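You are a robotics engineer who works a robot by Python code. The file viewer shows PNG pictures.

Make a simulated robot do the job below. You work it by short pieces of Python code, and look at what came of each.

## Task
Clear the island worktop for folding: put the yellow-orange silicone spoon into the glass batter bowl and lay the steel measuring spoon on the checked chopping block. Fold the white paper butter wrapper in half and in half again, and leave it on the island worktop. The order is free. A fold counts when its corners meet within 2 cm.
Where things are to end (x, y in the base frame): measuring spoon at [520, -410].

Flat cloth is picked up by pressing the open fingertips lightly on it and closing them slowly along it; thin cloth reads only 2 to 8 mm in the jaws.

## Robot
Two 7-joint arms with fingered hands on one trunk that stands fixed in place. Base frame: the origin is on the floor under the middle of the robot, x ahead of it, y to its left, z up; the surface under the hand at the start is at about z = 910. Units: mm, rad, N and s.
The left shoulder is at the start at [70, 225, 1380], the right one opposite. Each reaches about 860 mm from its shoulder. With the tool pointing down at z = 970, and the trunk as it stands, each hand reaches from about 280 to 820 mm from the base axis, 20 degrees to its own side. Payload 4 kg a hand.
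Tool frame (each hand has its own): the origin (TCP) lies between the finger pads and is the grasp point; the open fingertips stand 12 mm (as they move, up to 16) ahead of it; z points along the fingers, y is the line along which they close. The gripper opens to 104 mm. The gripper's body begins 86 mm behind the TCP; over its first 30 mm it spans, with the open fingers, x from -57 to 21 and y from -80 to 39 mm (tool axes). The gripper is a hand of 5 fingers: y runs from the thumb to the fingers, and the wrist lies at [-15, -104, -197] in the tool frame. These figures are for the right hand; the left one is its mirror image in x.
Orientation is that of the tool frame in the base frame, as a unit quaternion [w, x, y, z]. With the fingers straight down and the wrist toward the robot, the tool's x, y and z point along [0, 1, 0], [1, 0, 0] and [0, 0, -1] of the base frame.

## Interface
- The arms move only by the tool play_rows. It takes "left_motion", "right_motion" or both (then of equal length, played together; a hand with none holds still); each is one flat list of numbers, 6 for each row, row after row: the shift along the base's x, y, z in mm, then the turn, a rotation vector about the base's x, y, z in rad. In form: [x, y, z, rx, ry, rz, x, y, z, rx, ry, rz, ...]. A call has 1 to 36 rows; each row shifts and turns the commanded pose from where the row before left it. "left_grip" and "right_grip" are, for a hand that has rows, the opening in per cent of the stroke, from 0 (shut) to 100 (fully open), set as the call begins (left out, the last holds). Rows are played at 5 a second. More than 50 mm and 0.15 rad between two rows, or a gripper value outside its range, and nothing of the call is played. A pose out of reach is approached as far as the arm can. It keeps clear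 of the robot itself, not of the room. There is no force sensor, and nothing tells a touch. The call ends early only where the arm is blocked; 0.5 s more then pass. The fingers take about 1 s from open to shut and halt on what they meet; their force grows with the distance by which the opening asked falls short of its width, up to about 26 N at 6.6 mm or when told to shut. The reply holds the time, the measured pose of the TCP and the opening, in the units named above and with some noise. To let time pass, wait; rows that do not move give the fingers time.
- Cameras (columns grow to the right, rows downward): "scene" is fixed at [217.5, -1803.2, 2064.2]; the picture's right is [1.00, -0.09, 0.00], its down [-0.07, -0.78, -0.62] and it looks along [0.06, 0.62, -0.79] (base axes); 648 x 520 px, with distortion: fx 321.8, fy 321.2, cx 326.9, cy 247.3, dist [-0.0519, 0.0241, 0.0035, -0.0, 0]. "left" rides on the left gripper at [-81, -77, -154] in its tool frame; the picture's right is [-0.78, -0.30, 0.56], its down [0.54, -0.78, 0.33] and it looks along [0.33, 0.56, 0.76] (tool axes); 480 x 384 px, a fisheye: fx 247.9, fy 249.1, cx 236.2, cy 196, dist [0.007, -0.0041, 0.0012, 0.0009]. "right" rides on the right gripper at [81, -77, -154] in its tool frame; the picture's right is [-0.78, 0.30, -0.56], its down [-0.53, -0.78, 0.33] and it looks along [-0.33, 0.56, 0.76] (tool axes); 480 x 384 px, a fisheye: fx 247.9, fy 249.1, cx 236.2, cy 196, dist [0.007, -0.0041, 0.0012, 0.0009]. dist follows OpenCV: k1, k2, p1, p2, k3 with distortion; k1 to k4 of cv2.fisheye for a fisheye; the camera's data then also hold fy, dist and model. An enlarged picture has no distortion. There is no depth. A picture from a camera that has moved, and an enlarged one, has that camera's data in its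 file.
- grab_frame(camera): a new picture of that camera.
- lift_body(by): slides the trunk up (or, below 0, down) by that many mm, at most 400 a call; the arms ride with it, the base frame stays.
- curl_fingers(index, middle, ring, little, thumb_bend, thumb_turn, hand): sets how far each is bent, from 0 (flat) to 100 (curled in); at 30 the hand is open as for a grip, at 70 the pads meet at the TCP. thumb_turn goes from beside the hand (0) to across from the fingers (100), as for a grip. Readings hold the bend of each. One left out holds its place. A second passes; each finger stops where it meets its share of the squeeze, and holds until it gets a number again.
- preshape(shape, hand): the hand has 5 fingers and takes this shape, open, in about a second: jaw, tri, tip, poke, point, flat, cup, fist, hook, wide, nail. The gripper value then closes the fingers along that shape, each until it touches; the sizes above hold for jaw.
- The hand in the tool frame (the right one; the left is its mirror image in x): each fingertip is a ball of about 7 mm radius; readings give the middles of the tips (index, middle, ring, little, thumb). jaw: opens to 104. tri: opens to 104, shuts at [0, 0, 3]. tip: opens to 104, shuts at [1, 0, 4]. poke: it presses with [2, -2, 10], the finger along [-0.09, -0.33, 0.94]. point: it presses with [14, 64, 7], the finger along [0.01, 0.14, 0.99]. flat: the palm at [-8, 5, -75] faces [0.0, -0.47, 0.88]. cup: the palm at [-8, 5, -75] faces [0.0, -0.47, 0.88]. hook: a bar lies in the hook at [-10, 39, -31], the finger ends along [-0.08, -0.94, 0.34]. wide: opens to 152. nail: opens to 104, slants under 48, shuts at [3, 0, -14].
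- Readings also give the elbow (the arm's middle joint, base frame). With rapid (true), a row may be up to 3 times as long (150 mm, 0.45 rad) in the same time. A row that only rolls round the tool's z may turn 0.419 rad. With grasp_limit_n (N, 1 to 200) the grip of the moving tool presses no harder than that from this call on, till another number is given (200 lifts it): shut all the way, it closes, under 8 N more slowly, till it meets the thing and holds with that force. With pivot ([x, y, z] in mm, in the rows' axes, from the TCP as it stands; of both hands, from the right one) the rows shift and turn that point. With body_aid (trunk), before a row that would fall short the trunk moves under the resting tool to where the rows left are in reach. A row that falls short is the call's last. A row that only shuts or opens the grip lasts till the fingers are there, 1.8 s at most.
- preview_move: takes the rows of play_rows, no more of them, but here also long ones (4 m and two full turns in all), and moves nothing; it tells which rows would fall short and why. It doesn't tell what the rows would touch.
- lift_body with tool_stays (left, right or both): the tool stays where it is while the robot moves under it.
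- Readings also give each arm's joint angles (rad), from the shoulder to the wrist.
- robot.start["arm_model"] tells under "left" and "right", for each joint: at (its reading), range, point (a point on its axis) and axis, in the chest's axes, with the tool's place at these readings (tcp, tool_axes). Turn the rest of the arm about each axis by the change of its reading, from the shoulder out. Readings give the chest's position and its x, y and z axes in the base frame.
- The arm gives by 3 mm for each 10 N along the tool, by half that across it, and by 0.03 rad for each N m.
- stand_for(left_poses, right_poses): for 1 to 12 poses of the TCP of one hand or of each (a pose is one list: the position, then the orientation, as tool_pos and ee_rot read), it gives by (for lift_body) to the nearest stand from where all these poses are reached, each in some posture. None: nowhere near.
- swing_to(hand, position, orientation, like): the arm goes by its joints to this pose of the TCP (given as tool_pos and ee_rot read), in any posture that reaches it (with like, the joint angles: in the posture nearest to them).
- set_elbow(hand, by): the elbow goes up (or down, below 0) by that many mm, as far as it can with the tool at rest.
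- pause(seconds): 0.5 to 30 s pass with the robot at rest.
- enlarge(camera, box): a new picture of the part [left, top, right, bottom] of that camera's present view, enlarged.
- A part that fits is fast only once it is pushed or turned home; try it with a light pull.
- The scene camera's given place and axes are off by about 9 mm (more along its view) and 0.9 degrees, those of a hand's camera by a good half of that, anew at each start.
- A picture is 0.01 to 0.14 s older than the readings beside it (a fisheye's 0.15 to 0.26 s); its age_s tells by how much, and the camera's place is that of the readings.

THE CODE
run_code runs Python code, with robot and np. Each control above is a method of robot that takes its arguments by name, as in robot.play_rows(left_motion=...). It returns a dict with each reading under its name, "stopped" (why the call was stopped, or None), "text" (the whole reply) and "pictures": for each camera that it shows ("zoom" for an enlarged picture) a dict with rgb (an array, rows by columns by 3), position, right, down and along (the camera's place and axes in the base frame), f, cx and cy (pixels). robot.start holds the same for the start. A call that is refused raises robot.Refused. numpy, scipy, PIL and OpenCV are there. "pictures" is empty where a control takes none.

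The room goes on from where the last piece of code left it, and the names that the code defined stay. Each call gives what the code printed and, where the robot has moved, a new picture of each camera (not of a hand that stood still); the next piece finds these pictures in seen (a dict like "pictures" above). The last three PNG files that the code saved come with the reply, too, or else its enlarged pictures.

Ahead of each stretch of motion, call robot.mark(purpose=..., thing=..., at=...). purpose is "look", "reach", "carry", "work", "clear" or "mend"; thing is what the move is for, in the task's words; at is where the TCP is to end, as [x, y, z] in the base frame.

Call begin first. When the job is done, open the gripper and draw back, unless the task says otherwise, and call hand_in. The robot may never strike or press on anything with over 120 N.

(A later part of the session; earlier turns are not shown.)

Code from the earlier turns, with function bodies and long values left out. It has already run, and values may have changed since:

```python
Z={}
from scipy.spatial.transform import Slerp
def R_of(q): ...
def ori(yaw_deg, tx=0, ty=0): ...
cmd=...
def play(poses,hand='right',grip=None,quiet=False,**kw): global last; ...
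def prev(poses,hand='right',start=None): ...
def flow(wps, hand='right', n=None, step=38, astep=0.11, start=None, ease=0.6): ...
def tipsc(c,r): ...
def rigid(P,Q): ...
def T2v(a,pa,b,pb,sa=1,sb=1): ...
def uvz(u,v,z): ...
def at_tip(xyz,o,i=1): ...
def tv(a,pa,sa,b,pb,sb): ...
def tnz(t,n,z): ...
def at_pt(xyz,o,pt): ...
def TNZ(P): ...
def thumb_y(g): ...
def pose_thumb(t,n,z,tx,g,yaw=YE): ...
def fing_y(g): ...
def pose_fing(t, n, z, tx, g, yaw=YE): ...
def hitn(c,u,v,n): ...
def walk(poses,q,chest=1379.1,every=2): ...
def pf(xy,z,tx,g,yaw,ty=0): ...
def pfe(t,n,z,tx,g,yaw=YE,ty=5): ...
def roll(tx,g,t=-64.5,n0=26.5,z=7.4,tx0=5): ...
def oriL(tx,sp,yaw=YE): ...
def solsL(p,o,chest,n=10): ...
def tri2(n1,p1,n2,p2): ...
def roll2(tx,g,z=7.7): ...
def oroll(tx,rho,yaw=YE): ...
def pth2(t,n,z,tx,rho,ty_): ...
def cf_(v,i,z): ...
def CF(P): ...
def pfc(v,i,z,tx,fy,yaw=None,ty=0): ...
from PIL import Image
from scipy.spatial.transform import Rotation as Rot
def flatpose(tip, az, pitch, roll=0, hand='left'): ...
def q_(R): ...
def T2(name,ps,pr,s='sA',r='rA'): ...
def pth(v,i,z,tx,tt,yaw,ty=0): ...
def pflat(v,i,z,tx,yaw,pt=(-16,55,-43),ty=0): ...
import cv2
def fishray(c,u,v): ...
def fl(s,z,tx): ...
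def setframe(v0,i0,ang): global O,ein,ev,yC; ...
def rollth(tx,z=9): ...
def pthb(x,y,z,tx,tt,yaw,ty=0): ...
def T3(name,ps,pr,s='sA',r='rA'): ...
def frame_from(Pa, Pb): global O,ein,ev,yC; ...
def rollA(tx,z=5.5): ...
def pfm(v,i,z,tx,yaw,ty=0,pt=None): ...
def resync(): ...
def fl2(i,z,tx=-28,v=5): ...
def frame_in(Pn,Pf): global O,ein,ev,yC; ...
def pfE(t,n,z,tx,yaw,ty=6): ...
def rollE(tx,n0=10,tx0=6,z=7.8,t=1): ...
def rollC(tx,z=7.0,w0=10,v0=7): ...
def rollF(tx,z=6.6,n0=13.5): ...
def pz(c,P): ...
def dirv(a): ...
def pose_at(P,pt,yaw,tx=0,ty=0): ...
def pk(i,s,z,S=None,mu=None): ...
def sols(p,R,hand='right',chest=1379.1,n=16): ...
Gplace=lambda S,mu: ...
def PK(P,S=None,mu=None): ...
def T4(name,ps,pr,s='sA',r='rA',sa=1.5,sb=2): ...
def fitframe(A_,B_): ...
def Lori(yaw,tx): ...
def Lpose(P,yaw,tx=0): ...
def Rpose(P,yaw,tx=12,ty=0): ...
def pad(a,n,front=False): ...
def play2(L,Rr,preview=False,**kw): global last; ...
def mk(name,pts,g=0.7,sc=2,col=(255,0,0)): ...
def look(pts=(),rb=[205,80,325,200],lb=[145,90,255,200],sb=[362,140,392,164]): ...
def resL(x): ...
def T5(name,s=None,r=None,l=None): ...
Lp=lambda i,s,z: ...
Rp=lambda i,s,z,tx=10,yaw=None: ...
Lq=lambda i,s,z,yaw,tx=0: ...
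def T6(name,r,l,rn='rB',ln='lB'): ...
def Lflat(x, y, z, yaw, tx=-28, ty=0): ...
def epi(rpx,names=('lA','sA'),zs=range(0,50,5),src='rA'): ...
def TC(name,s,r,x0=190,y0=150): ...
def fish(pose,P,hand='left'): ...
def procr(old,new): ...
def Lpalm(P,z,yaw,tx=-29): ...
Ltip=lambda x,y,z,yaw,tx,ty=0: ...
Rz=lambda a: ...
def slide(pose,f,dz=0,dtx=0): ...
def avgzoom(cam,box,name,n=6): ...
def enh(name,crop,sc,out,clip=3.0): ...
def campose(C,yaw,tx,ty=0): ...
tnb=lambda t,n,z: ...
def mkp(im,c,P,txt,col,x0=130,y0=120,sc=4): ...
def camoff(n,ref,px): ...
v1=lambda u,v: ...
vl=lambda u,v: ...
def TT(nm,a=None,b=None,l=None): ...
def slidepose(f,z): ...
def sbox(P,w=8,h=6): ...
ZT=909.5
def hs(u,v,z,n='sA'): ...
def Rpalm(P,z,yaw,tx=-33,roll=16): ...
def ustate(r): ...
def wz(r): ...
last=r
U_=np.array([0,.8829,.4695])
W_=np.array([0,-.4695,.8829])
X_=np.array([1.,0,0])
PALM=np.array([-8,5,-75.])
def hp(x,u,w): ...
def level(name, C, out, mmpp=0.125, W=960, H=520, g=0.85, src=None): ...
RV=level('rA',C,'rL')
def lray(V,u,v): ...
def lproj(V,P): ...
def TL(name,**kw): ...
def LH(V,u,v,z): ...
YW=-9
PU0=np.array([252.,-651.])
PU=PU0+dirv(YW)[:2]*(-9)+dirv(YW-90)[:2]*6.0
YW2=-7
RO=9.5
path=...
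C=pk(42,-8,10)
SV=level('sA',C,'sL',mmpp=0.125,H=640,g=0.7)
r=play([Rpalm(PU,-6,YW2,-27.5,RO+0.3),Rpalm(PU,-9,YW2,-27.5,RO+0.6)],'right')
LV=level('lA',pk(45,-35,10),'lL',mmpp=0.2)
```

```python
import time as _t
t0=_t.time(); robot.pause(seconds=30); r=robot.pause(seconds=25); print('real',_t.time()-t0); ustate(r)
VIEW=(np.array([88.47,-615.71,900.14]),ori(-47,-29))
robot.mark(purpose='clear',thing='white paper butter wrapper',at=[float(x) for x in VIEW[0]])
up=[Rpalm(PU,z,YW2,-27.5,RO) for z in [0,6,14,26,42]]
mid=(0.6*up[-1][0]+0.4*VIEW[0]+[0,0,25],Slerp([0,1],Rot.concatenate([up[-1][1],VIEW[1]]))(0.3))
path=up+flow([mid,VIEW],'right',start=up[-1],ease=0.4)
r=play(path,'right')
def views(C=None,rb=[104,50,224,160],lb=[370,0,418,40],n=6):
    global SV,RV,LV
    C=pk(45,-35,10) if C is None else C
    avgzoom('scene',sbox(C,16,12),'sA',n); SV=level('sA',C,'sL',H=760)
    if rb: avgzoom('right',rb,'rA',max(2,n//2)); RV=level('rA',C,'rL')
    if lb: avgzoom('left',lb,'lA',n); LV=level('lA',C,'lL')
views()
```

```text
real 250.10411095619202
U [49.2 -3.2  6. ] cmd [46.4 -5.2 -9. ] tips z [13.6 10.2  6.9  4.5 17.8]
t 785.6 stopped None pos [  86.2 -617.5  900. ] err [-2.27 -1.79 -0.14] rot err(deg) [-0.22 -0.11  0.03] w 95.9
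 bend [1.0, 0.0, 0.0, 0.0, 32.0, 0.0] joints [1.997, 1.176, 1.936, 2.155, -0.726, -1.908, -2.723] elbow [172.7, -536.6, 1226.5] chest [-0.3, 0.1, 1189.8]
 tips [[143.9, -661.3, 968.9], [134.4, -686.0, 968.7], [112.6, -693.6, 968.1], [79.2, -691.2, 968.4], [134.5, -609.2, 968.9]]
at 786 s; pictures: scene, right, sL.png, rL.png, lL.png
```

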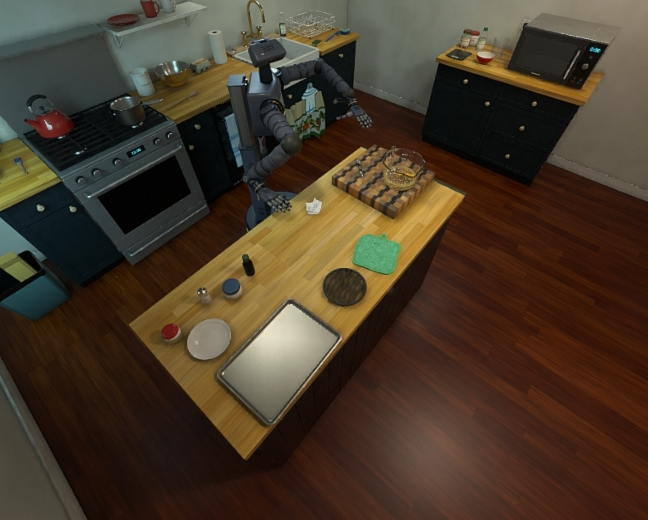

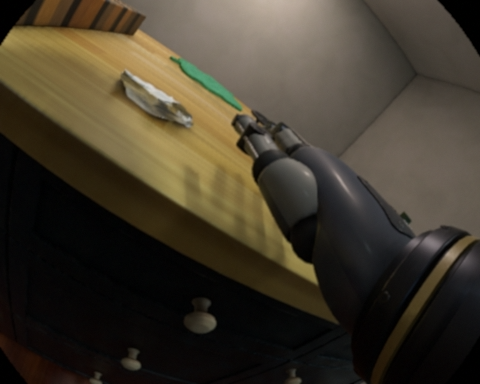

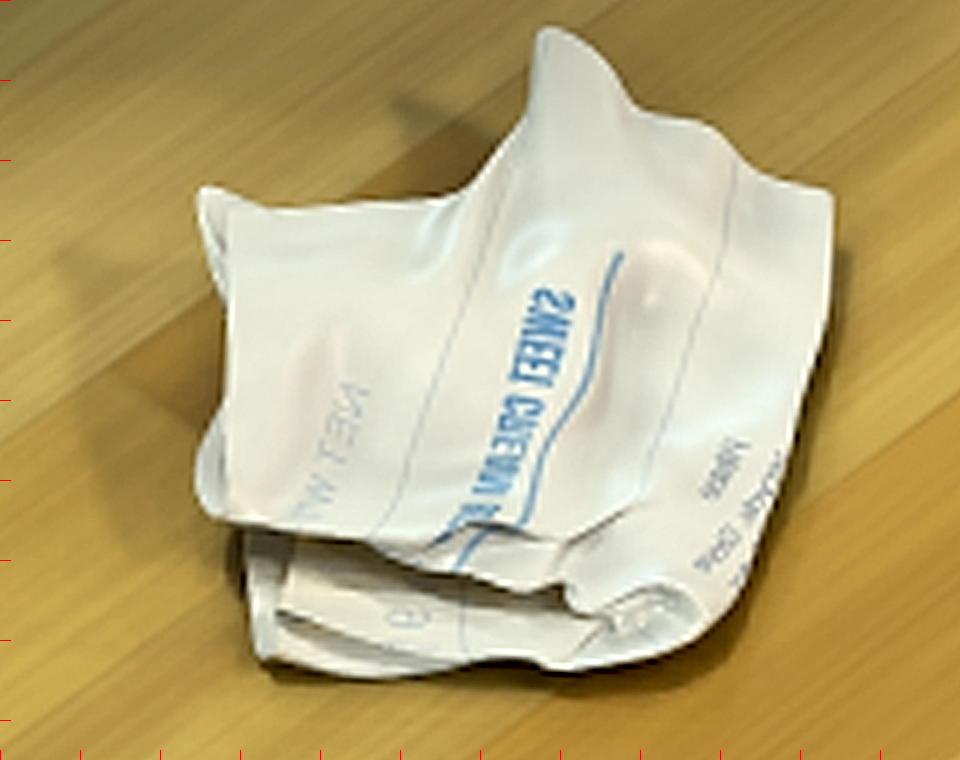

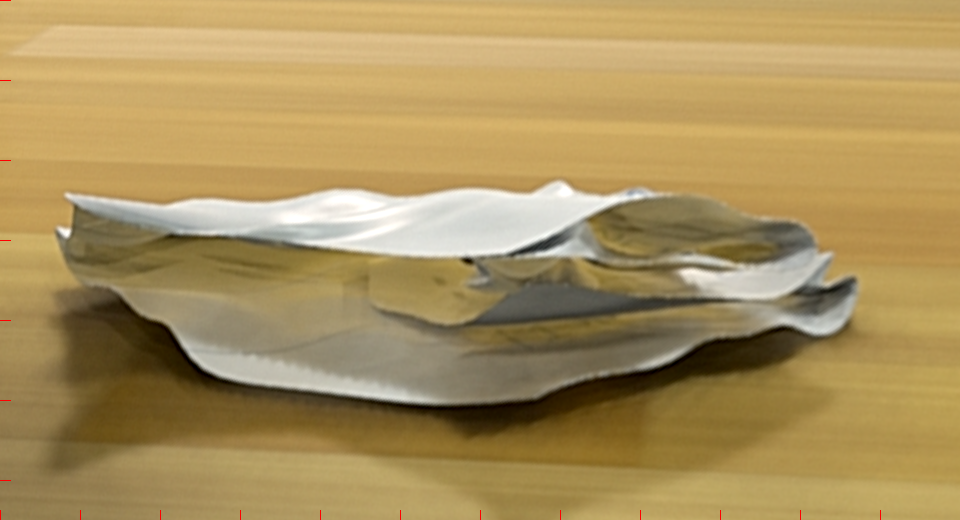

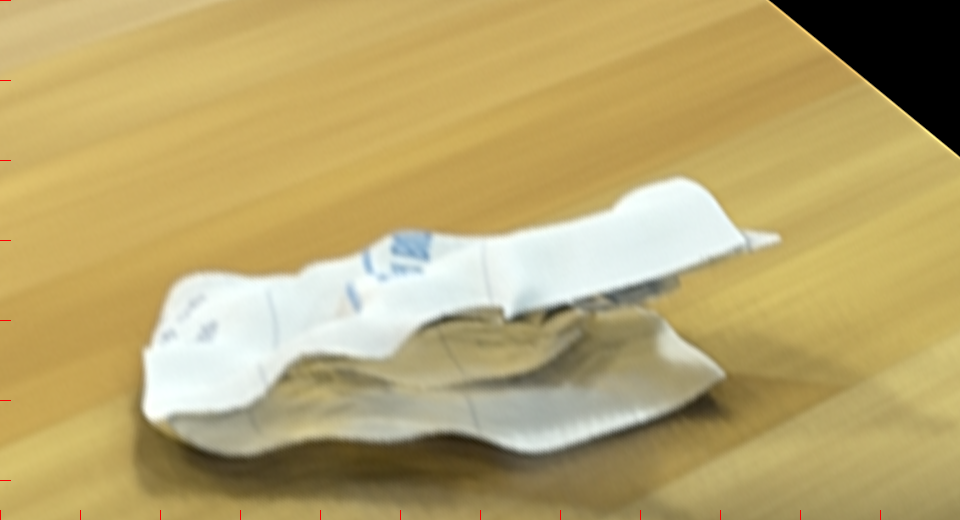

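```python
for nm,kw in dict(N=dict(s=(228,210),l=(745,243)),A=dict(s=(205,188),l=(780,238)),I=dict(l=(725,374),r=(490,404)),L=dict(s=(545,28),l=(510,318)),Lr=dict(s=(545,28),r=(68,195))).items(): TL(nm,**kw)
import os,glob
fs=sorted(glob.glob('*.png'),key=os.path.getmtime); print(os.getcwd(),len(fs)); print(fs)
print(list(Z.keys()))
```

```text
N [ 221.1 -603.   925.9] pk [ 78.7 -51.5  16.4] res [2.2, 2.2] {'s': (np.float64(244.0), np.float64(216.0)), 'r': (np.float64(476.0), np.float64(303.0)), 'l': (np.float64(762.0), np.float64(238.0))}
A [ 217.9 -600.   927. ] pk [ 82.5 -53.8  17.5] res [1.9, 1.9] {'s': (np.float64(219.0), np.float64(193.0)), 'r': (np.float64(471.0), np.float64(306.0)), 'l': (np.float64(795.0), np.float64(234.0))}
I [ 224.8 -607.6  910. ] pk [ 74.1 -47.9   0.5] res [2.1, 2.1] {'s': (np.float64(275.0), np.float64(332.0)), 'r': (np.float64(487.0), np.float64(423.0)), 'l': (np.float64(720.0), np.float64(357.0))}
L [ 261.1 -570.9  927.1] pk [ 46.9 -91.8  17.6] res [1.3, 1.3] {'s': (np.float64(555.0), np.float64(31.0)), 'r': (np.float64(32.0), np.float64(263.0)), 'l': (np.float64(521.0), np.float64(316.0))}
Lr [ 260.2 -576.2  933.6] pk [ 46.7 -86.5  24.1] res [1.0, 1.0] {'s': (np.float64(549.0), np.float64(21.0)), 'r': (np.float64(75.0), np.float64(201.0)), 'l': (np.float64(516.0), np.float64(249.0))}
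/workdir/runs/start0 166
['spoons.png', 'bowl.png', 'r_block.png', 'r_spoon.png', 'l_block.png', 'r_paper.png', 'ms1.png', 'hand1.png', 'blk1.png', 'wt1.png', 'bowl1.png', 'sblk.png', 'tips1.png', 'stips1.png', 'ms2.png', 'sms2.png', 'wt2.png', 'blk2.png', 'sms3.png', 'ms3.png', 'ms4.png', 'sms4.png', 'bowl4.png', 'blk4.png', 'ms5.png', 'ss1.png', 'sss1.png', 'sms5.png', 'ss2.png', 'ss3.png', 'ss4.png', 'sss4.png', 'ss5.png', 'ss6.png', 'ss7.png', 'ss8.png', 'sss9.png', 'ss9.png', 'sss6.png', 'sb1.png', 'rb1.png', 'sb2.png', 'rb2.png', 'sb3.png', 'rb3.png', 'sb4.png', 'rb5.png', 'sb5.png', 'rb6.png', 'paper.png', 'rp1.png', 'sp1.png', 'rp2.png', 'sp2.png', 'rp3.png', 'sp3.png', 'rp4.png', 'sp4.png', 'sp5.png', 'rp5.png', 'rp6.png', 'sp6.png', 'rp7.png', 'sp7.png', 'rp8.png', 'sp8.png', 'rp9.png', 'sp9.png', 'rp10.png', 'sp10.png', 'rp11.png', 'sp11.png', 'rp12.png', 'sp12.png', 'rp13.png', 'sp13.png', 'rp14.png', 'sp14.png', 'rp15.png', 'sp15.png', 'rp16.png', 'rp17.png', 'sp17.png', 'rp18.png', 'rp19.png', 'sp19.png', 'rp20.png', 'sp20.png', 'rp21.png', 'sp21.png', 'rp22.png', 'sp22.png', 'rp23.png', 'sp23.png', 'sp24.png', 'rp24.png', 'sp25.png', 'sp26.png', 'rp26.png', 'rp27.png', 'sp27.png', 'rp28.png', 'sp28.png', 'rp29.png', 'rp30.png', 'sp30.png', 'rp31.png', 'sp31.png', 'edge1.png', 'redge.png', 'rp32.png', 'sp32.png', 'rp33.png', 'sp33.png', 'rp34.png', 'sp34.png', 'rp35.png', 'rp36.png', 'lp.png', 'rp37.png', 'sp37.png', 'rp38.png', 'sp38.png', 's0.png', 'r0.png', 'topall.png', 's1.png', 'ov.png', 'floorR.png', 'floorL.png', 'room.png', 'leftTop.png', 'rE.png', 'rF.png', 'rG.png', 'tp.png', 'sE.png', 's_now.png', 'scene_full.png', 'r_now.png', 'sW.png', 't1.png', 't2.png', 't3.png', 'gleft.png', 'gright.png', 'gscene.png', 'sA_e.png', 'lA_e.png', 'sC.png', 'lB.png',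 'rB.png', 'lC.png', 'sB.png', 'rD.png', 'rC.png', 'sA.png', 'rfull.png', 'sH.png', 'rH.png', 'lfull.png', 'lA.png', 'rA.png', 'sL.png', 'rL.png', 'lL.png']
['paper', 'spoons', 'bowl', 'r_block', 'r_spoon', 'l_block', 'r_paper', 'ms1', 'hand1', 'blk1', 'wt1', 'bowl1', 'sblk', 'z0', 'tips1', 'stips1', 'ms2', 'sms2', 'wt2', 'blk2', 'ms3', 'sms3', 'ms4', 'sms4', 'bowl4', 'blk4', 'ms5', 'ss1', 'sss1', 'sms5', 'ss2', 'ss3', 'ss4', 'sss4', 'ss5', 'ss6', 'sss6', 'ss7', 'ss8', 'ss9', 'sss9', 'sb1', 'rb1', 'sb2', 'rb2', 'sb3', 'rb3', 'sb4', 'rb5', 'sb5', 'rb6', 'rp1', 'sp1', 'rp2', 'sp2', 'rp3', 'sp3', 'rp4', 'sp4', 'sp5', 'rp5', 'rp6', 'sp6', 'rp7', 'sp7', 'rp8', 'sp8', 'rp9', 'sp9', 'rp10', 'sp10', 'rp11', 'sp11', 'rp12', 'sp12', 'rp13', 'sp13', 'rp14', 'sp14', 'rp15', 'sp15', 'rp16', 'rp17', 'sp17', 'rp18', 'rp19', 'sp19', 'rp20', 'sp20', 'rp21', 'sp21', 'rp22', 'sp22', 'rp23', 'sp23', 'sp24', 'rp24', 'sp25', 'sp26', 'rp26', 'rp27', 'sp27', 'rp28', 'sp28', 'rp29', 'rp30', 'sp30', 'rp31', 'sp31', 'edge1', 'redge', 'rp32', 'sp32', 'rp33', 'sp33', 'rp34', 'sp34', 'rp35', 'rp36', 'lp', 'rp37', 'sp37', 'rp38', 'sp38', 's0', 'r0', 's1', 'sA', 'rA', 'rB', 'sB', 'rC', 'rD', 'sC', 'lA', 'rE', 'rF', 'rG', 'rH', 'sE', 's_now', 'sW', 'rTop', 'sTop', 'lB', 'gleft', 'gright', 'gscene', 'rV1', 'lV1', 'rV2', 'sH']
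at 786 s; pictures: none, as the robot has not moved
```

View /workdir/runs/start0/rp1.png

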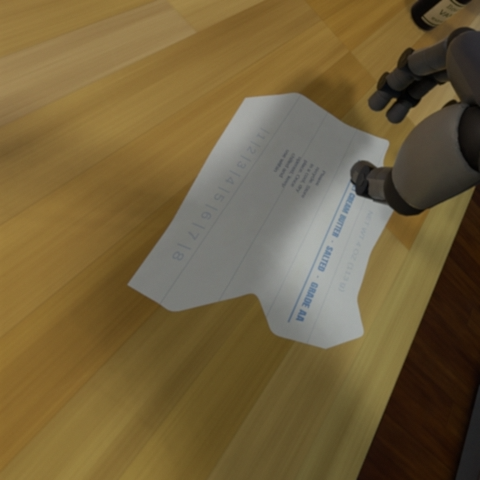

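```python
def sheet(names,out,w=480):
    ims=[]
    for n in names:
        im=Image.open(n+'.png').convert('RGB'); im=im.resize((w,int(w*im.size[1]/im.size[0]))); a=np.zeros((w,w,3),'uint8'); b=np.array(im)[:w]; a[:b.shape[0]]=b
        cv2.putText(a,n,(5,20),0,0.7,(255,0,0),2); ims.append(a)
    while len(ims)%3: ims.append(np.zeros((w,w,3),'uint8'))
    Image.fromarray(np.vstack([np.hstack(ims[i:i+3]) for i in range(0,len(ims),3)])).save(out+'.png')
sheet(['paper','r_paper','sp1','sp20','sp28','sp33'],'hist1')
Cc=pk(74,-45,10)
u,v=fish(cmd['right'],Cc,'right'); avgzoom('right',[int(u-28),int(v-30),int(u+32),int(v+30)],'rB',6); RVb=level('rB',Cc,'rLb',mmpp=0.06,g=0.75)
u,v=fish(cmd['left'],Cc,'left'); print(u,v); avgzoom('left',[385,0,413,26],'lB',14); LVb=level('lB',Cc,'lLb',mmpp=0.06,g=0.75)
```

```text
403.0 8.0
at 786 s; pictures: hist1.png, rLb.png, lLb.png
```

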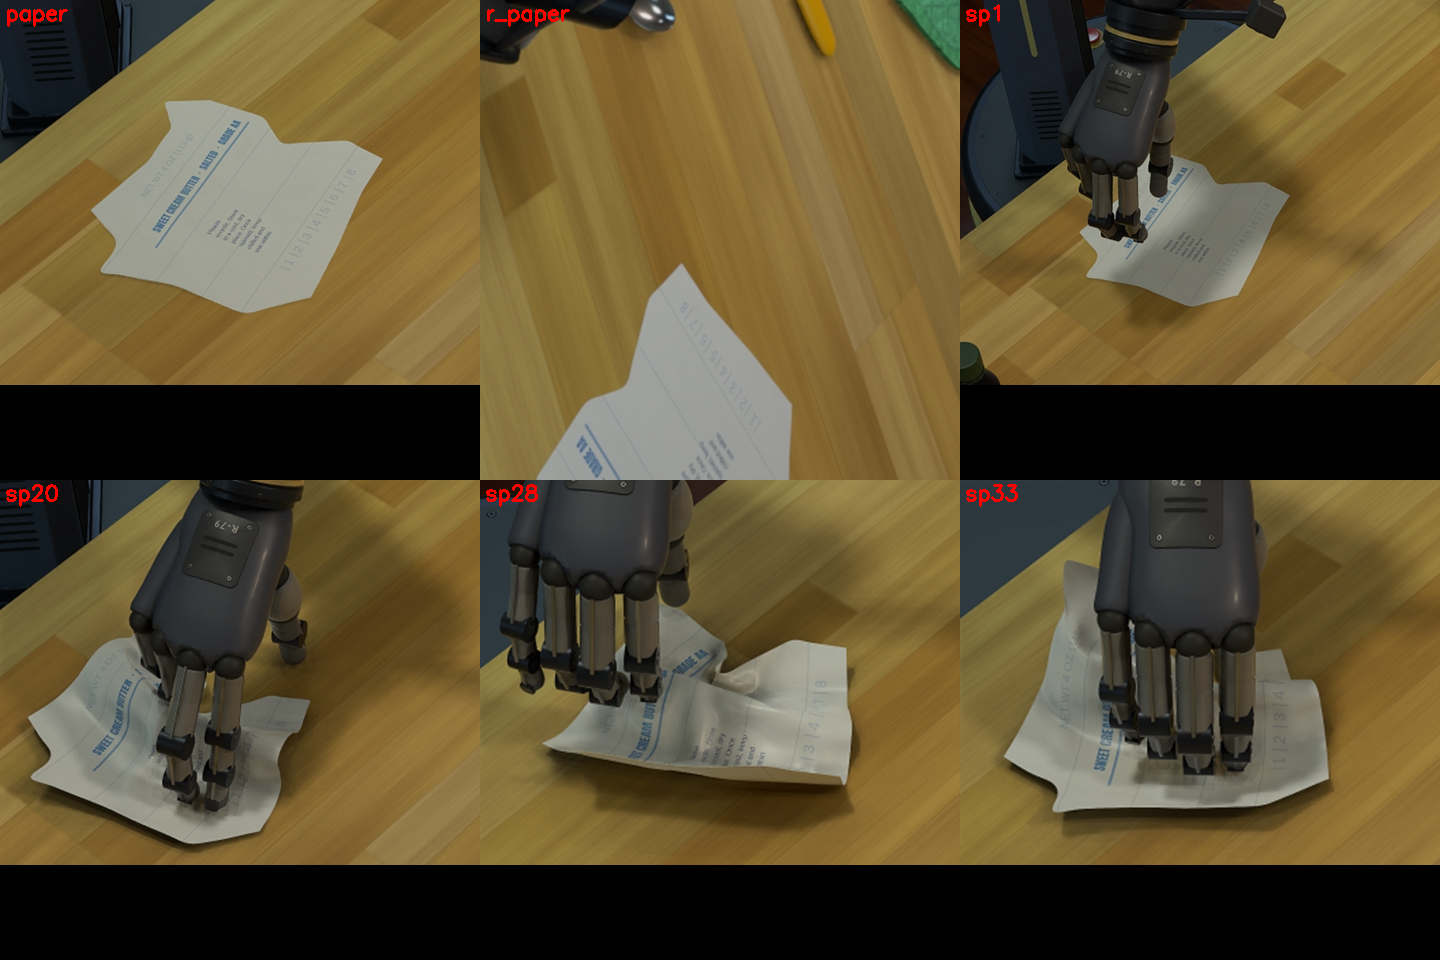

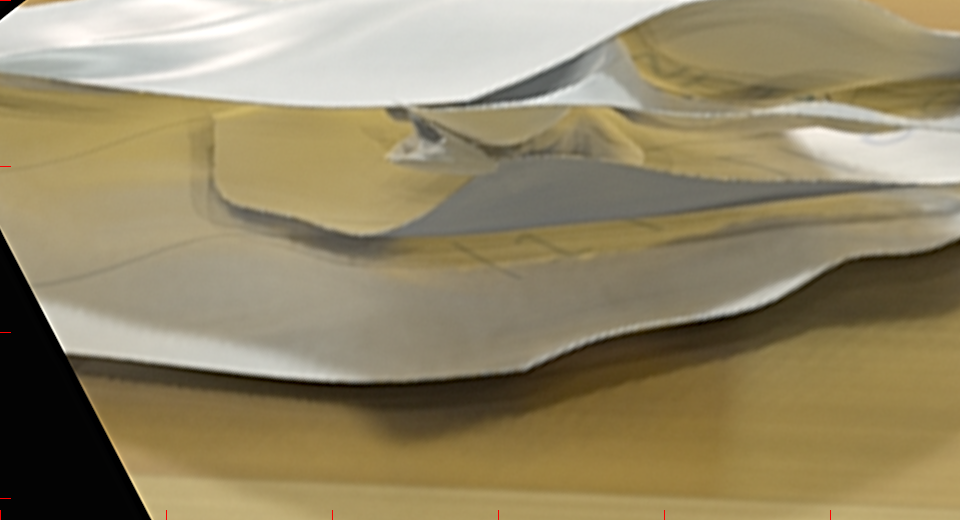

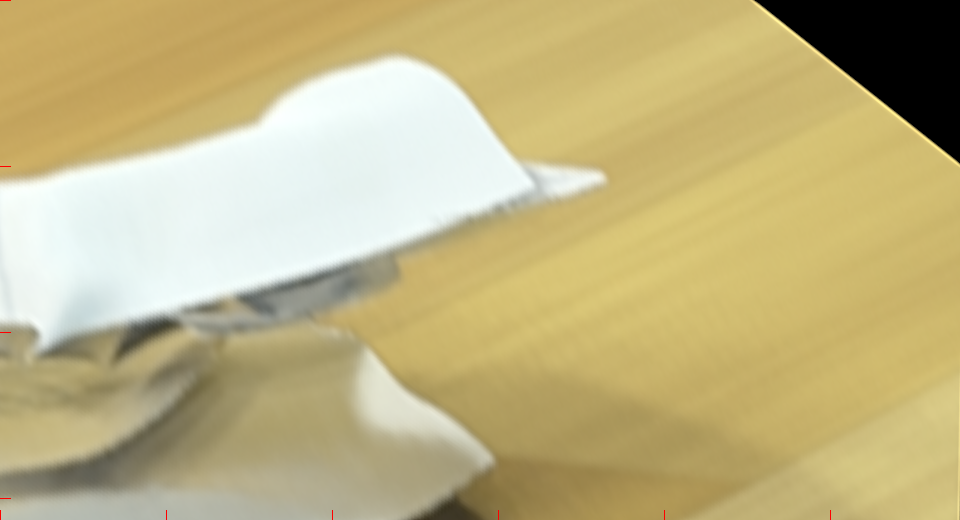

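```python
im0=np.array(Image.open('lLb.png'))
robot.pause(seconds=12)
avgzoom('left',[385,0,413,26],'lB',14); LVb=level('lB',Cc,'lLb',mmpp=0.06,g=0.75)
im1=np.array(Image.open('lLb.png'))
Image.fromarray(np.hstack([im0[:,250:730],im1[:,250:730]])).save('cmp.png')
u,v=fish(cmd['right'],Cc,'right'); avgzoom('right',[int(u-28),int(v-30),int(u+32),int(v+30)],'rB',6); RVb=level('rB',Cc,'rLb',mmpp=0.06,g=0.75)
Image.open('cmp.png').save('cmp.png')
```

```text
at 798 s; pictures: scene, lLb.png, rLb.png, cmp.png
```

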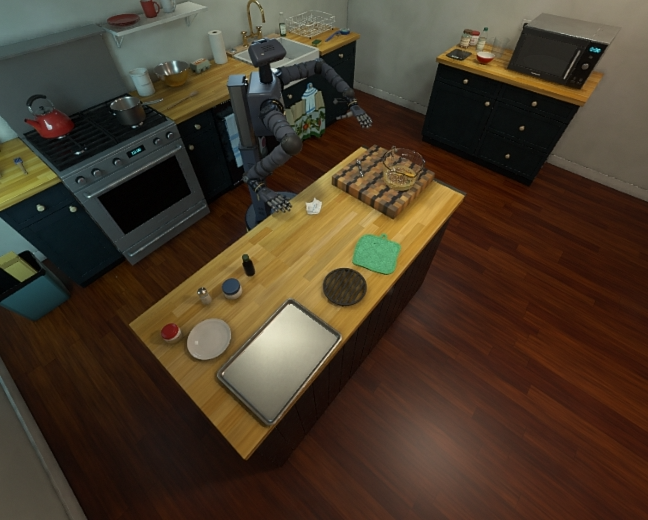

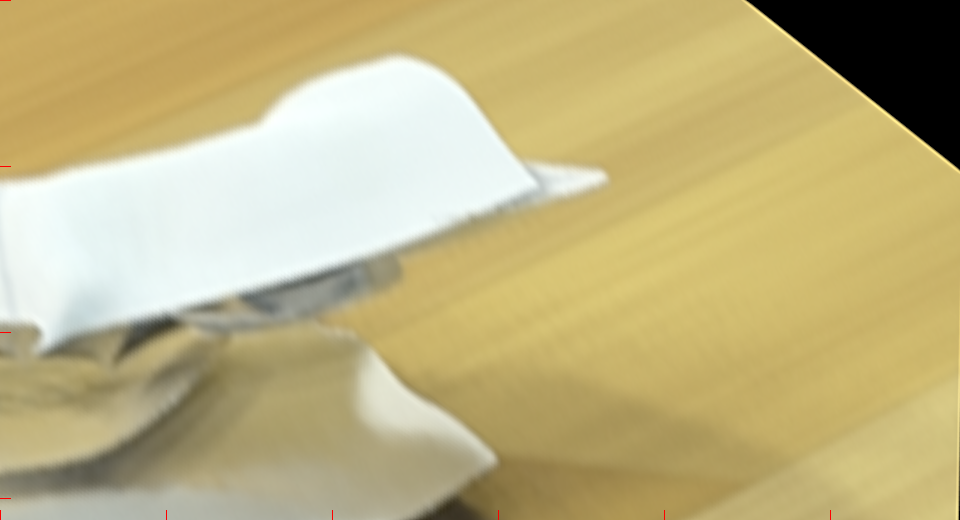

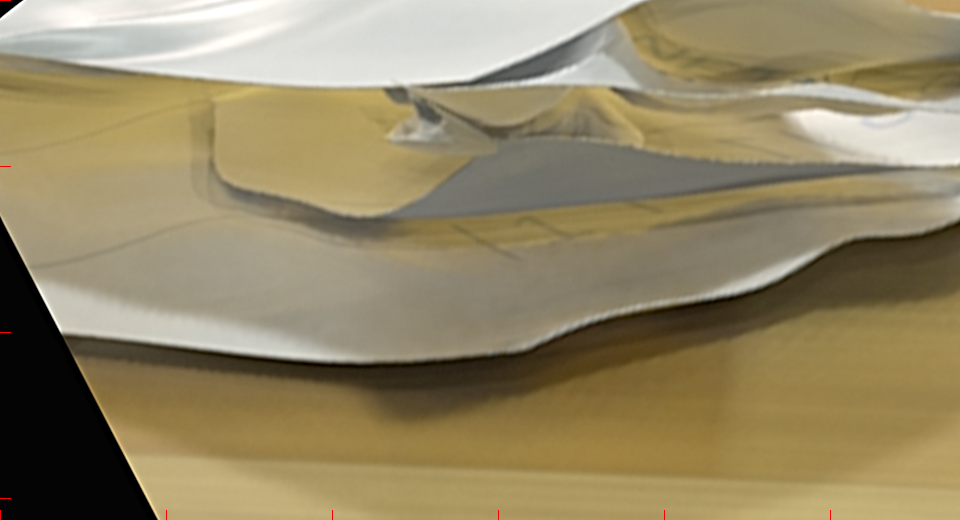

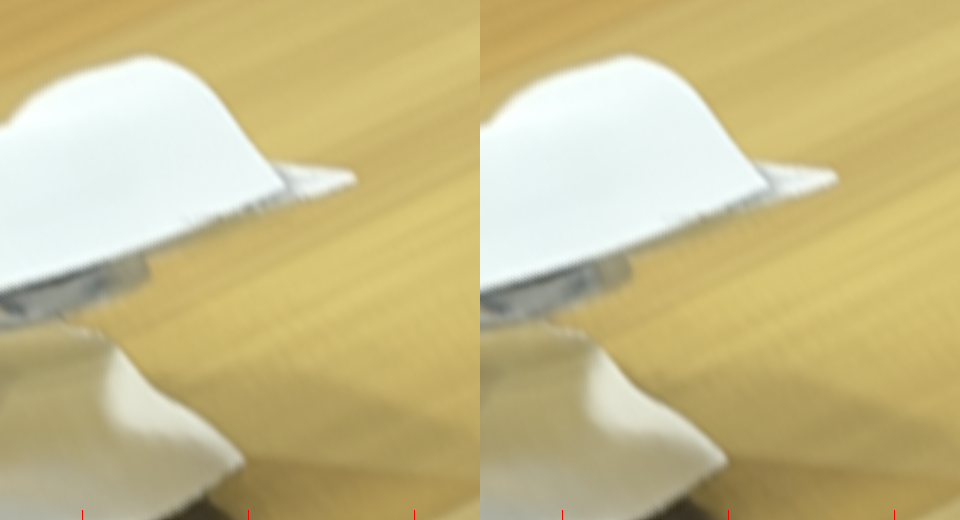

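```python
def rel(ref,obs_ref,obs,Vs):
    # place of a point, given a reference point seen in the same views (camera offsets cancel)
    A=np.zeros((3,3)); b=np.zeros(3); rays=[]
    for k in obs:
        V=Vs[k]; off=lproj(V,ref)-np.array(obs_ref[k]); o,d=lray(V,*(np.array(obs[k])+off)); M=np.eye(3)-np.outer(d,d); A+=M; b+=M@o; rays.append((o,M))
    P=np.linalg.solve(A,b); return P,[round(float(np.linalg.norm(M@(P-o))),1) for o,M in rays]
A_=LH(SV,205,188,21); print('A',A_,PK(A_))
Vs=dict(l=LVb,r=RVb)
I_,e=rel(A_,dict(l=(607,178),r=(397,82)),dict(l=(496,462),r=(525,350)),Vs); print('I',I_,PK(I_),e)
N_,e=rel(A_,dict(l=(607,178),s=(205,188)),dict(l=(538,188),s=(228,210)),dict(l=LVb,s=SV)); print('N',N_,PK(N_),e)
print('N-I',N_-I_,np.linalg.norm(N_-I_),'A-I',np.linalg.norm(A_-I_))
for nm,(u,v,z) in dict(SW=(833,195,6),m1=(822,330,5),m2=(780,480,5),m3=(742,585,4),tr=(205,510,11)).items(): P=LH(SV,u,v,z); print(nm,np.round(P,1),np.round(PK(P),1))
PU=pk(79.5,-35,0)[:2]; YW=-102; RO=7.5
dn=Rpalm(PU,4,YW,-27.5,RO); hov=Rpalm(PU,44,YW,-27.5,RO)
for nm,q in dict(wrist=[-15,-104,-197],cam=[81,-77,-154]).items(): print(nm,np.round(TNZ(dn[0]+dn[1].apply(q)),1))
for nm,q in dict(cmc=hp(27,-36,6),pad=hp(32,-17,7.5),mcp=hp(37,4,9),cap0=hp(-39,-45,0),cap1=hp(-39,0,0)).items(): print(nm,np.round(PK(dn[0]+dn[1].apply(q)),1))
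mid=(0.4*cmd['right'][0]+0.6*hov[0]+[0,0,18],Slerp([0,1],Rot.concatenate([cmd['right'][1],hov[1]]))(0.65))
path=flow([mid,hov],'right')+[Rpalm(PU,z,YW,-27.5,RO) for z in [34,24,16,10,5,1]]
print(len(path)); r=prev(path)
for p,R in path[::2]: print(np.round(TNZ(p+R.apply([-15,-104,-197]))),np.round(TNZ(p+R.apply([81,-77,-154]))))
```

```text
A [ 216.23 -602.65  930.5 ] [ 83.55 -50.83  21.  ]
I [ 219.11 -614.87  910.33] [ 77.99 -39.57   0.83] [0.1, 0.1]
N [ 219.29 -605.75  929.46] [ 79.88 -48.49  19.96] [0.2, 0.2]
N-I [ 0.17  9.12 19.13] 21.191321310100587 A-I 23.757123890509142
SW [ 296.1 -590.   915.5] [  8.6 -81.1   6. ]
m1 [ 293.7 -613.6  914.5] [  5.6 -57.6   5. ]
m2 [ 287.3 -640.3  914.5] [  5.8 -30.1   5. ]
m3 [ 281.9 -657.7  913.5] [  7.2 -12.    4. ]
tr [ 215.7 -650.   920.5] [73.5 -4.6 11. ]
wrist [123.7  42.6  65.5]
cam [141.1 149.   52.6]
cmc [ 15.8 -61.    6.9]
pad [ 10.3 -42.1   5.9]
mcp [  4.7 -21.2   4.9]
cap0 [ 82.1 -68.8   4.3]
cap1 [ 81.3 -23.8   3.9]
18
every row is in reach
right fingertips at the last pose, as now bent (base frame): [[246.0, -745.0, 915.0], [221.0, -752.0, 912.0], [201.0, -738.0, 909.0], [185.0, -709.0, 907.0], [283.0, -707.0, 920.0]]
[ -95. -172.  115.] [  -2. -121.   91.]
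[ -60. -152.  119.] [ 25. -87.  98.]
[ -13. -116.  122.] [ 59. -37. 103.]
[ 37. -69. 124.] [ 92.  24. 107.]
[ 82. -16. 119.] [118.  85. 105.]
[114.  28. 109.] [136. 134.  96.]
[124.  43.  95.] [141. 149.  83.]
[124.  43.  77.] [141. 149.  65.]
[124.  43.  66.] [141. 149.  54.]
at 798 s; pictures: scene
```

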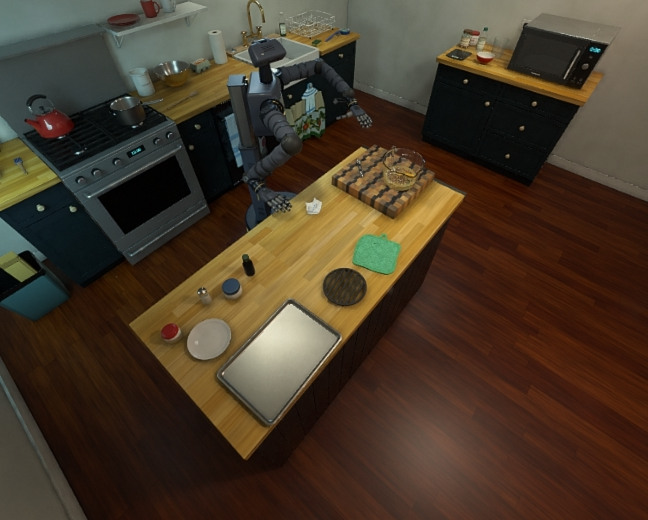

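```python
robot.mark(purpose='work',thing='white paper butter wrapper (press the second fold and the corners flat)',at=[float(x) for x in Rpalm(PU,0,YW,-27.5,RO)[0]])
path=flow([mid,hov],'right')+[Rpalm(PU,z,YW,-27.5,RO) for z in [34,24,16,10,5,1,-3]]
r=play(path,'right')
ustate(r); print(wz(r)); print(np.round((np.array(r['right_fingertips'])-PALM)@W_,1))
def hstate(r):
    p=np.array(r['right_tool_pos']); R=R_of(r['right_ee_rot']); u=R.apply(U_); x=R.apply(X_)
    print('pitch',round(np.degrees(np.arcsin(u[2])),1),'roll',round(np.degrees(np.arcsin(x[2])),1),{nm:np.round(PK(p+R.apply(q)),1).tolist() for nm,q in dict(pad=hp(32,-17,7.5),mcp=hp(37,4,9),cap0=hp(-39,-45,0),cap1=hp(-39,0,0)).items()})
hstate(r)
avgzoom('scene',sbox(pk(45,-35,10),24,19),'sA',3); SVp=level('sA',pk(45,-35,10),'sL',mmpp=0.22,H=760,g=0.7)
```

```text
t 801.9 stopped None pos [ 257.1 -672.9  850.2] err [-3.32 -2.3   5.89] rot err(deg) [-0.24  0.59  0.17] w 95.9
 bend [1.0, 0.0, 0.0, 0.0, 32.0, 0.0] joints [1.798, 0.414, 2.522, 1.946, 0.855, -0.757, -2.534] elbow [363.5, -369.2, 1243.1] chest [-0.4, 2.2, 1192.1]
 tips [[246.0, -745.3, 918.3], [222.1, -752.1, 916.3], [202.6, -738.8, 915.0], [186.4, -709.6, 914.5], [282.9, -707.4, 922.9]]
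U [ 81.8 -32.2   3.1] cmd [ 79.5 -35.   -3. ] tips z [ 8.8  6.8  5.5  5.  13.4]
(array([120.6,  42. ,  63.5]), array([123.7,  42.6,  58.5]))
[ 1.2  0.6 -0.8 -2.8  0.3]
pitch -0.1 roll 7.0 {'pad': [12.5, -39.6, 4.3], 'mcp': [6.9, -18.7, 3.4], 'cap0': [84.5, -66.0, 3.3], 'cap1': [83.5, -21.0, 3.1]}
at 802 s; pictures: scene, right, sL.png
```

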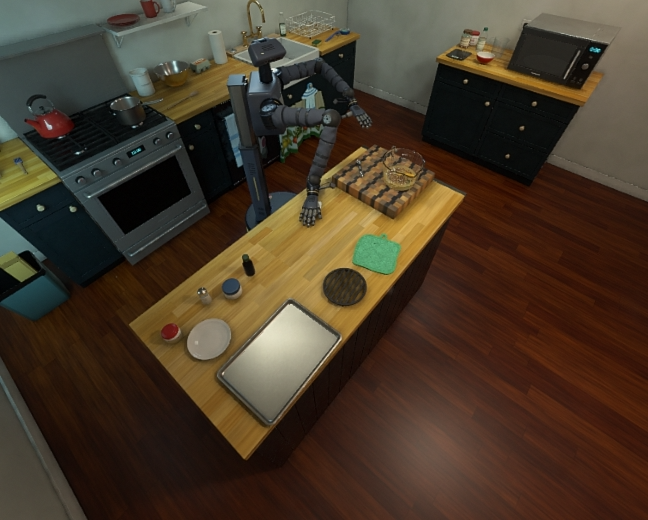

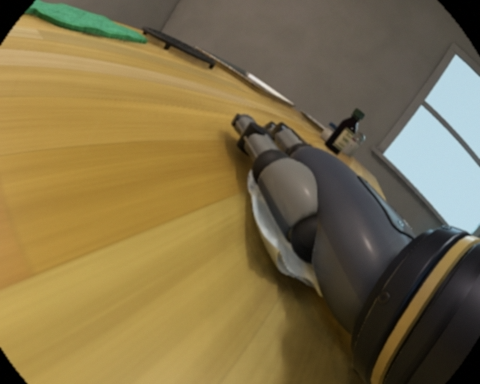

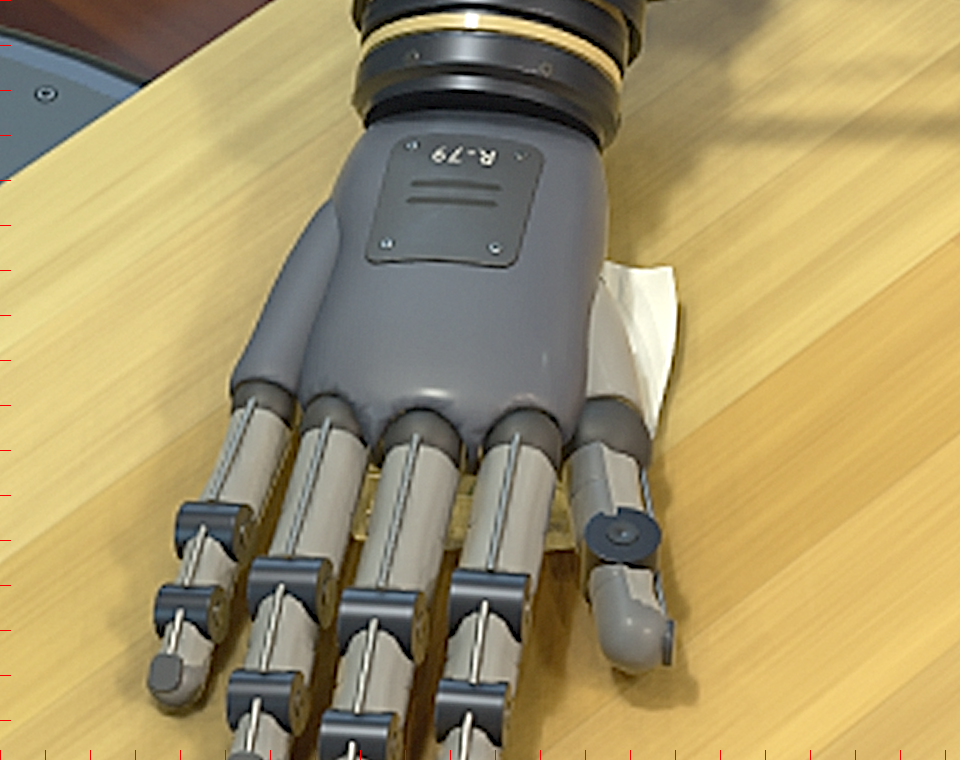

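```python
avgzoom('right',[225,155,345,295],'rA',3); enh('rA',[0,0,Z['rA']['rgb'].shape[1],Z['rA']['rgb'].shape[0]],2,'rA')
C=pk(12,-45,6)
avgzoom('scene',sbox(C,10,10),'sB',5); SVq=level('sB',C,'sL',mmpp=0.11,H=760,g=0.7)
p,R=np.array(last['right_tool_pos']),R_of(last['right_ee_rot'])
im=np.array(Image.open('sL.png'))
for q in [hp(27,-36,-3),hp(32,-17,-3),hp(37,4,-2),hp(44,36,-1),np.array(last['right_fingertips'][4])]:
    a=lproj(SVq,p+R.apply(q)); cv2.circle(im,(int(a[0]),int(a[1])),4,(255,0,0),-1)
Image.fromarray(im).save('sL.png')
```

```text
at 802 s; pictures: rA.png, sL.png
```

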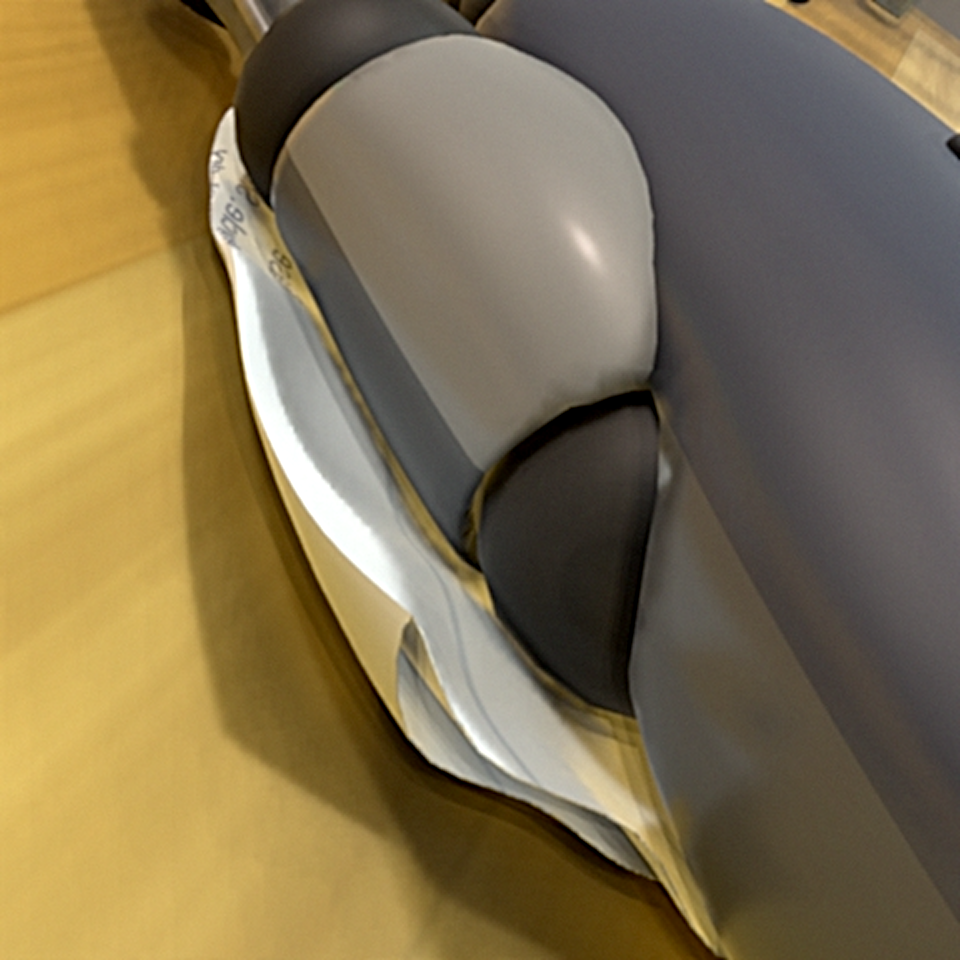

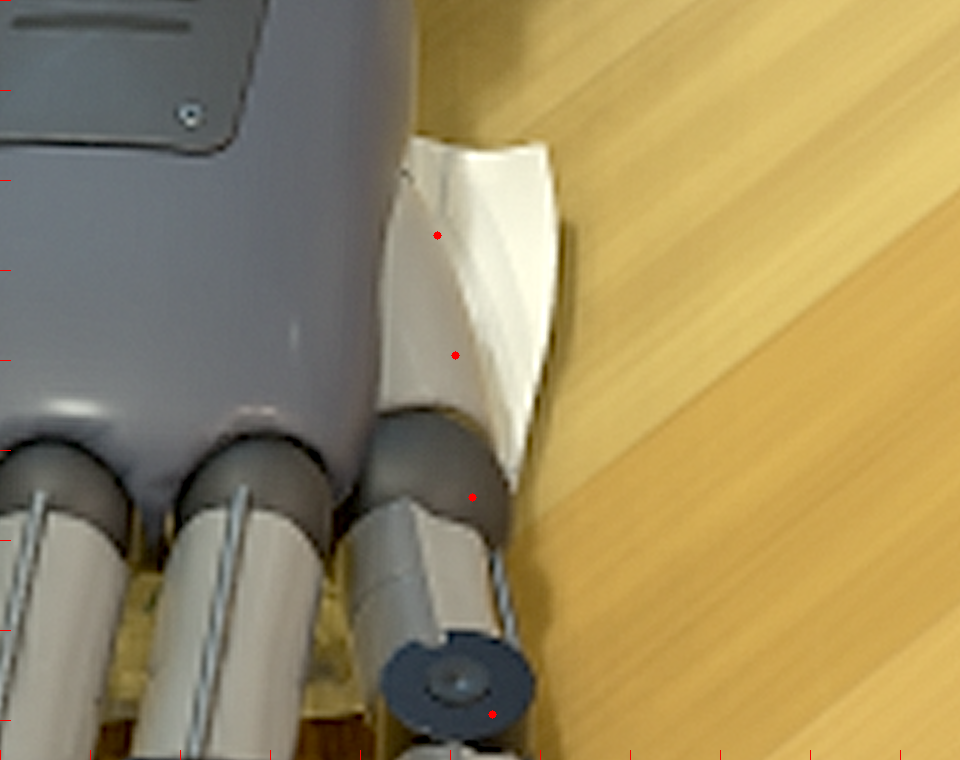

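```python
PU0=PU.copy(); YW0=YW
YW=-109; RO=7.0
def padpos(PU,YW,RO):
    p,R=Rpalm(PU,4,YW,-27.5,RO); return p+R.apply(hp(27.5,-17,7.5))
PU=PU0+(pk(6.7,-53,0)-padpos(PU0,YW,RO))[:2]
dn=Rpalm(PU,4,YW,-27.5,RO)
print(PU-PU0,np.round(PK([*PU,ZT]),1))
for nm,q in dict(wrist=[-15,-104,-197],cam=[81,-77,-154]).items(): print(nm,np.round(TNZ(dn[0]+dn[1].apply(q)),1))
for nm,q in dict(cmc=hp(22,-36,6),mcp=hp(32.5,4,9),cap0=hp(-39,-45,0),cap1=hp(-39,0,0)).items(): print(nm,np.round(PK(dn[0]+dn[1].apply(q)),1))
def bl(a,z): return Rpalm(PU0*(1-a)+PU*a,z,YW0*(1-a)+YW*a,-27.5,7.5*(1-a)+RO*a)
path=[bl(0,6),bl(0,16),bl(0.15,25),bl(0.55,29),bl(0.9,26),bl(1,18),bl(1,10),bl(1,4),bl(1,0),bl(1,-4)]
pr=prev(path)
if 'every row' in pr['text']:
    robot.mark(purpose='work',thing='white paper butter wrapper (press the second fold and the corners flat)',at=[float(x) for x in bl(1,0)[0]])
    r=play(path,'right')
    ustate(r); print(wz(r)); hstate(r); print(np.round((np.array(r['right_fingertips'])-PALM)@W_,1))
    avgzoom('right',[225,155,345,295],'rA',2); enh('rA',[0,0,Z['rA']['rgb'].shape[1],Z['rA']['rgb'].shape[0]],2,'rA')
    avgzoom('scene',sbox(pk(45,-35,10),24,19),'sA',3); SVp=level('sA',pk(45,-35,10),'sL',mmpp=0.22,H=760,g=0.7)
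```

```text
[11.71 16.72] [ 71.9 -53.9   0. ]
wrist [150.3  55.8  65.3]
cam [154.5 163.4  51.5]
cmc [ 10.3 -72.5   5.7]
mcp [  3.8 -31.6   3.7]
cap0 [ 70.4 -87.8   4.3]
cap1 [ 75.  -43.    3.9]
every row is in reach
right fingertips at the last pose, as now bent (base frame): [[242.0, -731.0, 910.0], [218.0, -735.0, 907.0], [200.0, -719.0, 907.0], [187.0, -688.0, 905.0], [284.0, -698.0, 915.0]]
t 804.4 stopped None pos [ 261.7 -659.2  850.2] err [-3.3  -0.55  7.36] rot err(deg) [-0.03  0.7   0.22] w 95.9
 bend [1.0, 0.0, 0.0, 0.0, 32.0, 0.0] joints [1.674, 0.195, 2.428, 1.911, 1.141, -0.487, -2.546] elbow [391.4, -301.3, 1210.4] chest [-0.5, 2.0, 1192.0]
 tips [[242.6, -730.0, 918.1], [217.5, -734.1, 915.7], [200.3, -718.4, 915.3], [186.6, -687.6, 914.6], [283.8, -697.0, 922.5]]
U [ 74.4 -52.7   3.8] cmd [ 71.9 -53.9  -4. ] tips z [ 8.6  6.2  5.8  5.1 13. ]
(array([148.2,  54.3,  64.2]), array([150.3,  55.8,  57.3]))
pitch -0.2 roll 6.3 {'pad': [4.8, -51.5, 4.2], 'mcp': [1.8, -30.1, 3.2], 'cap0': [73.0, -86.5, 4.0], 'cap1': [77.5, -41.8, 3.8]}
[ 1.2  1.1 -0.8 -2.5  0.3]
at 804 s; pictures: scene, right, rA.png, sL.png
```

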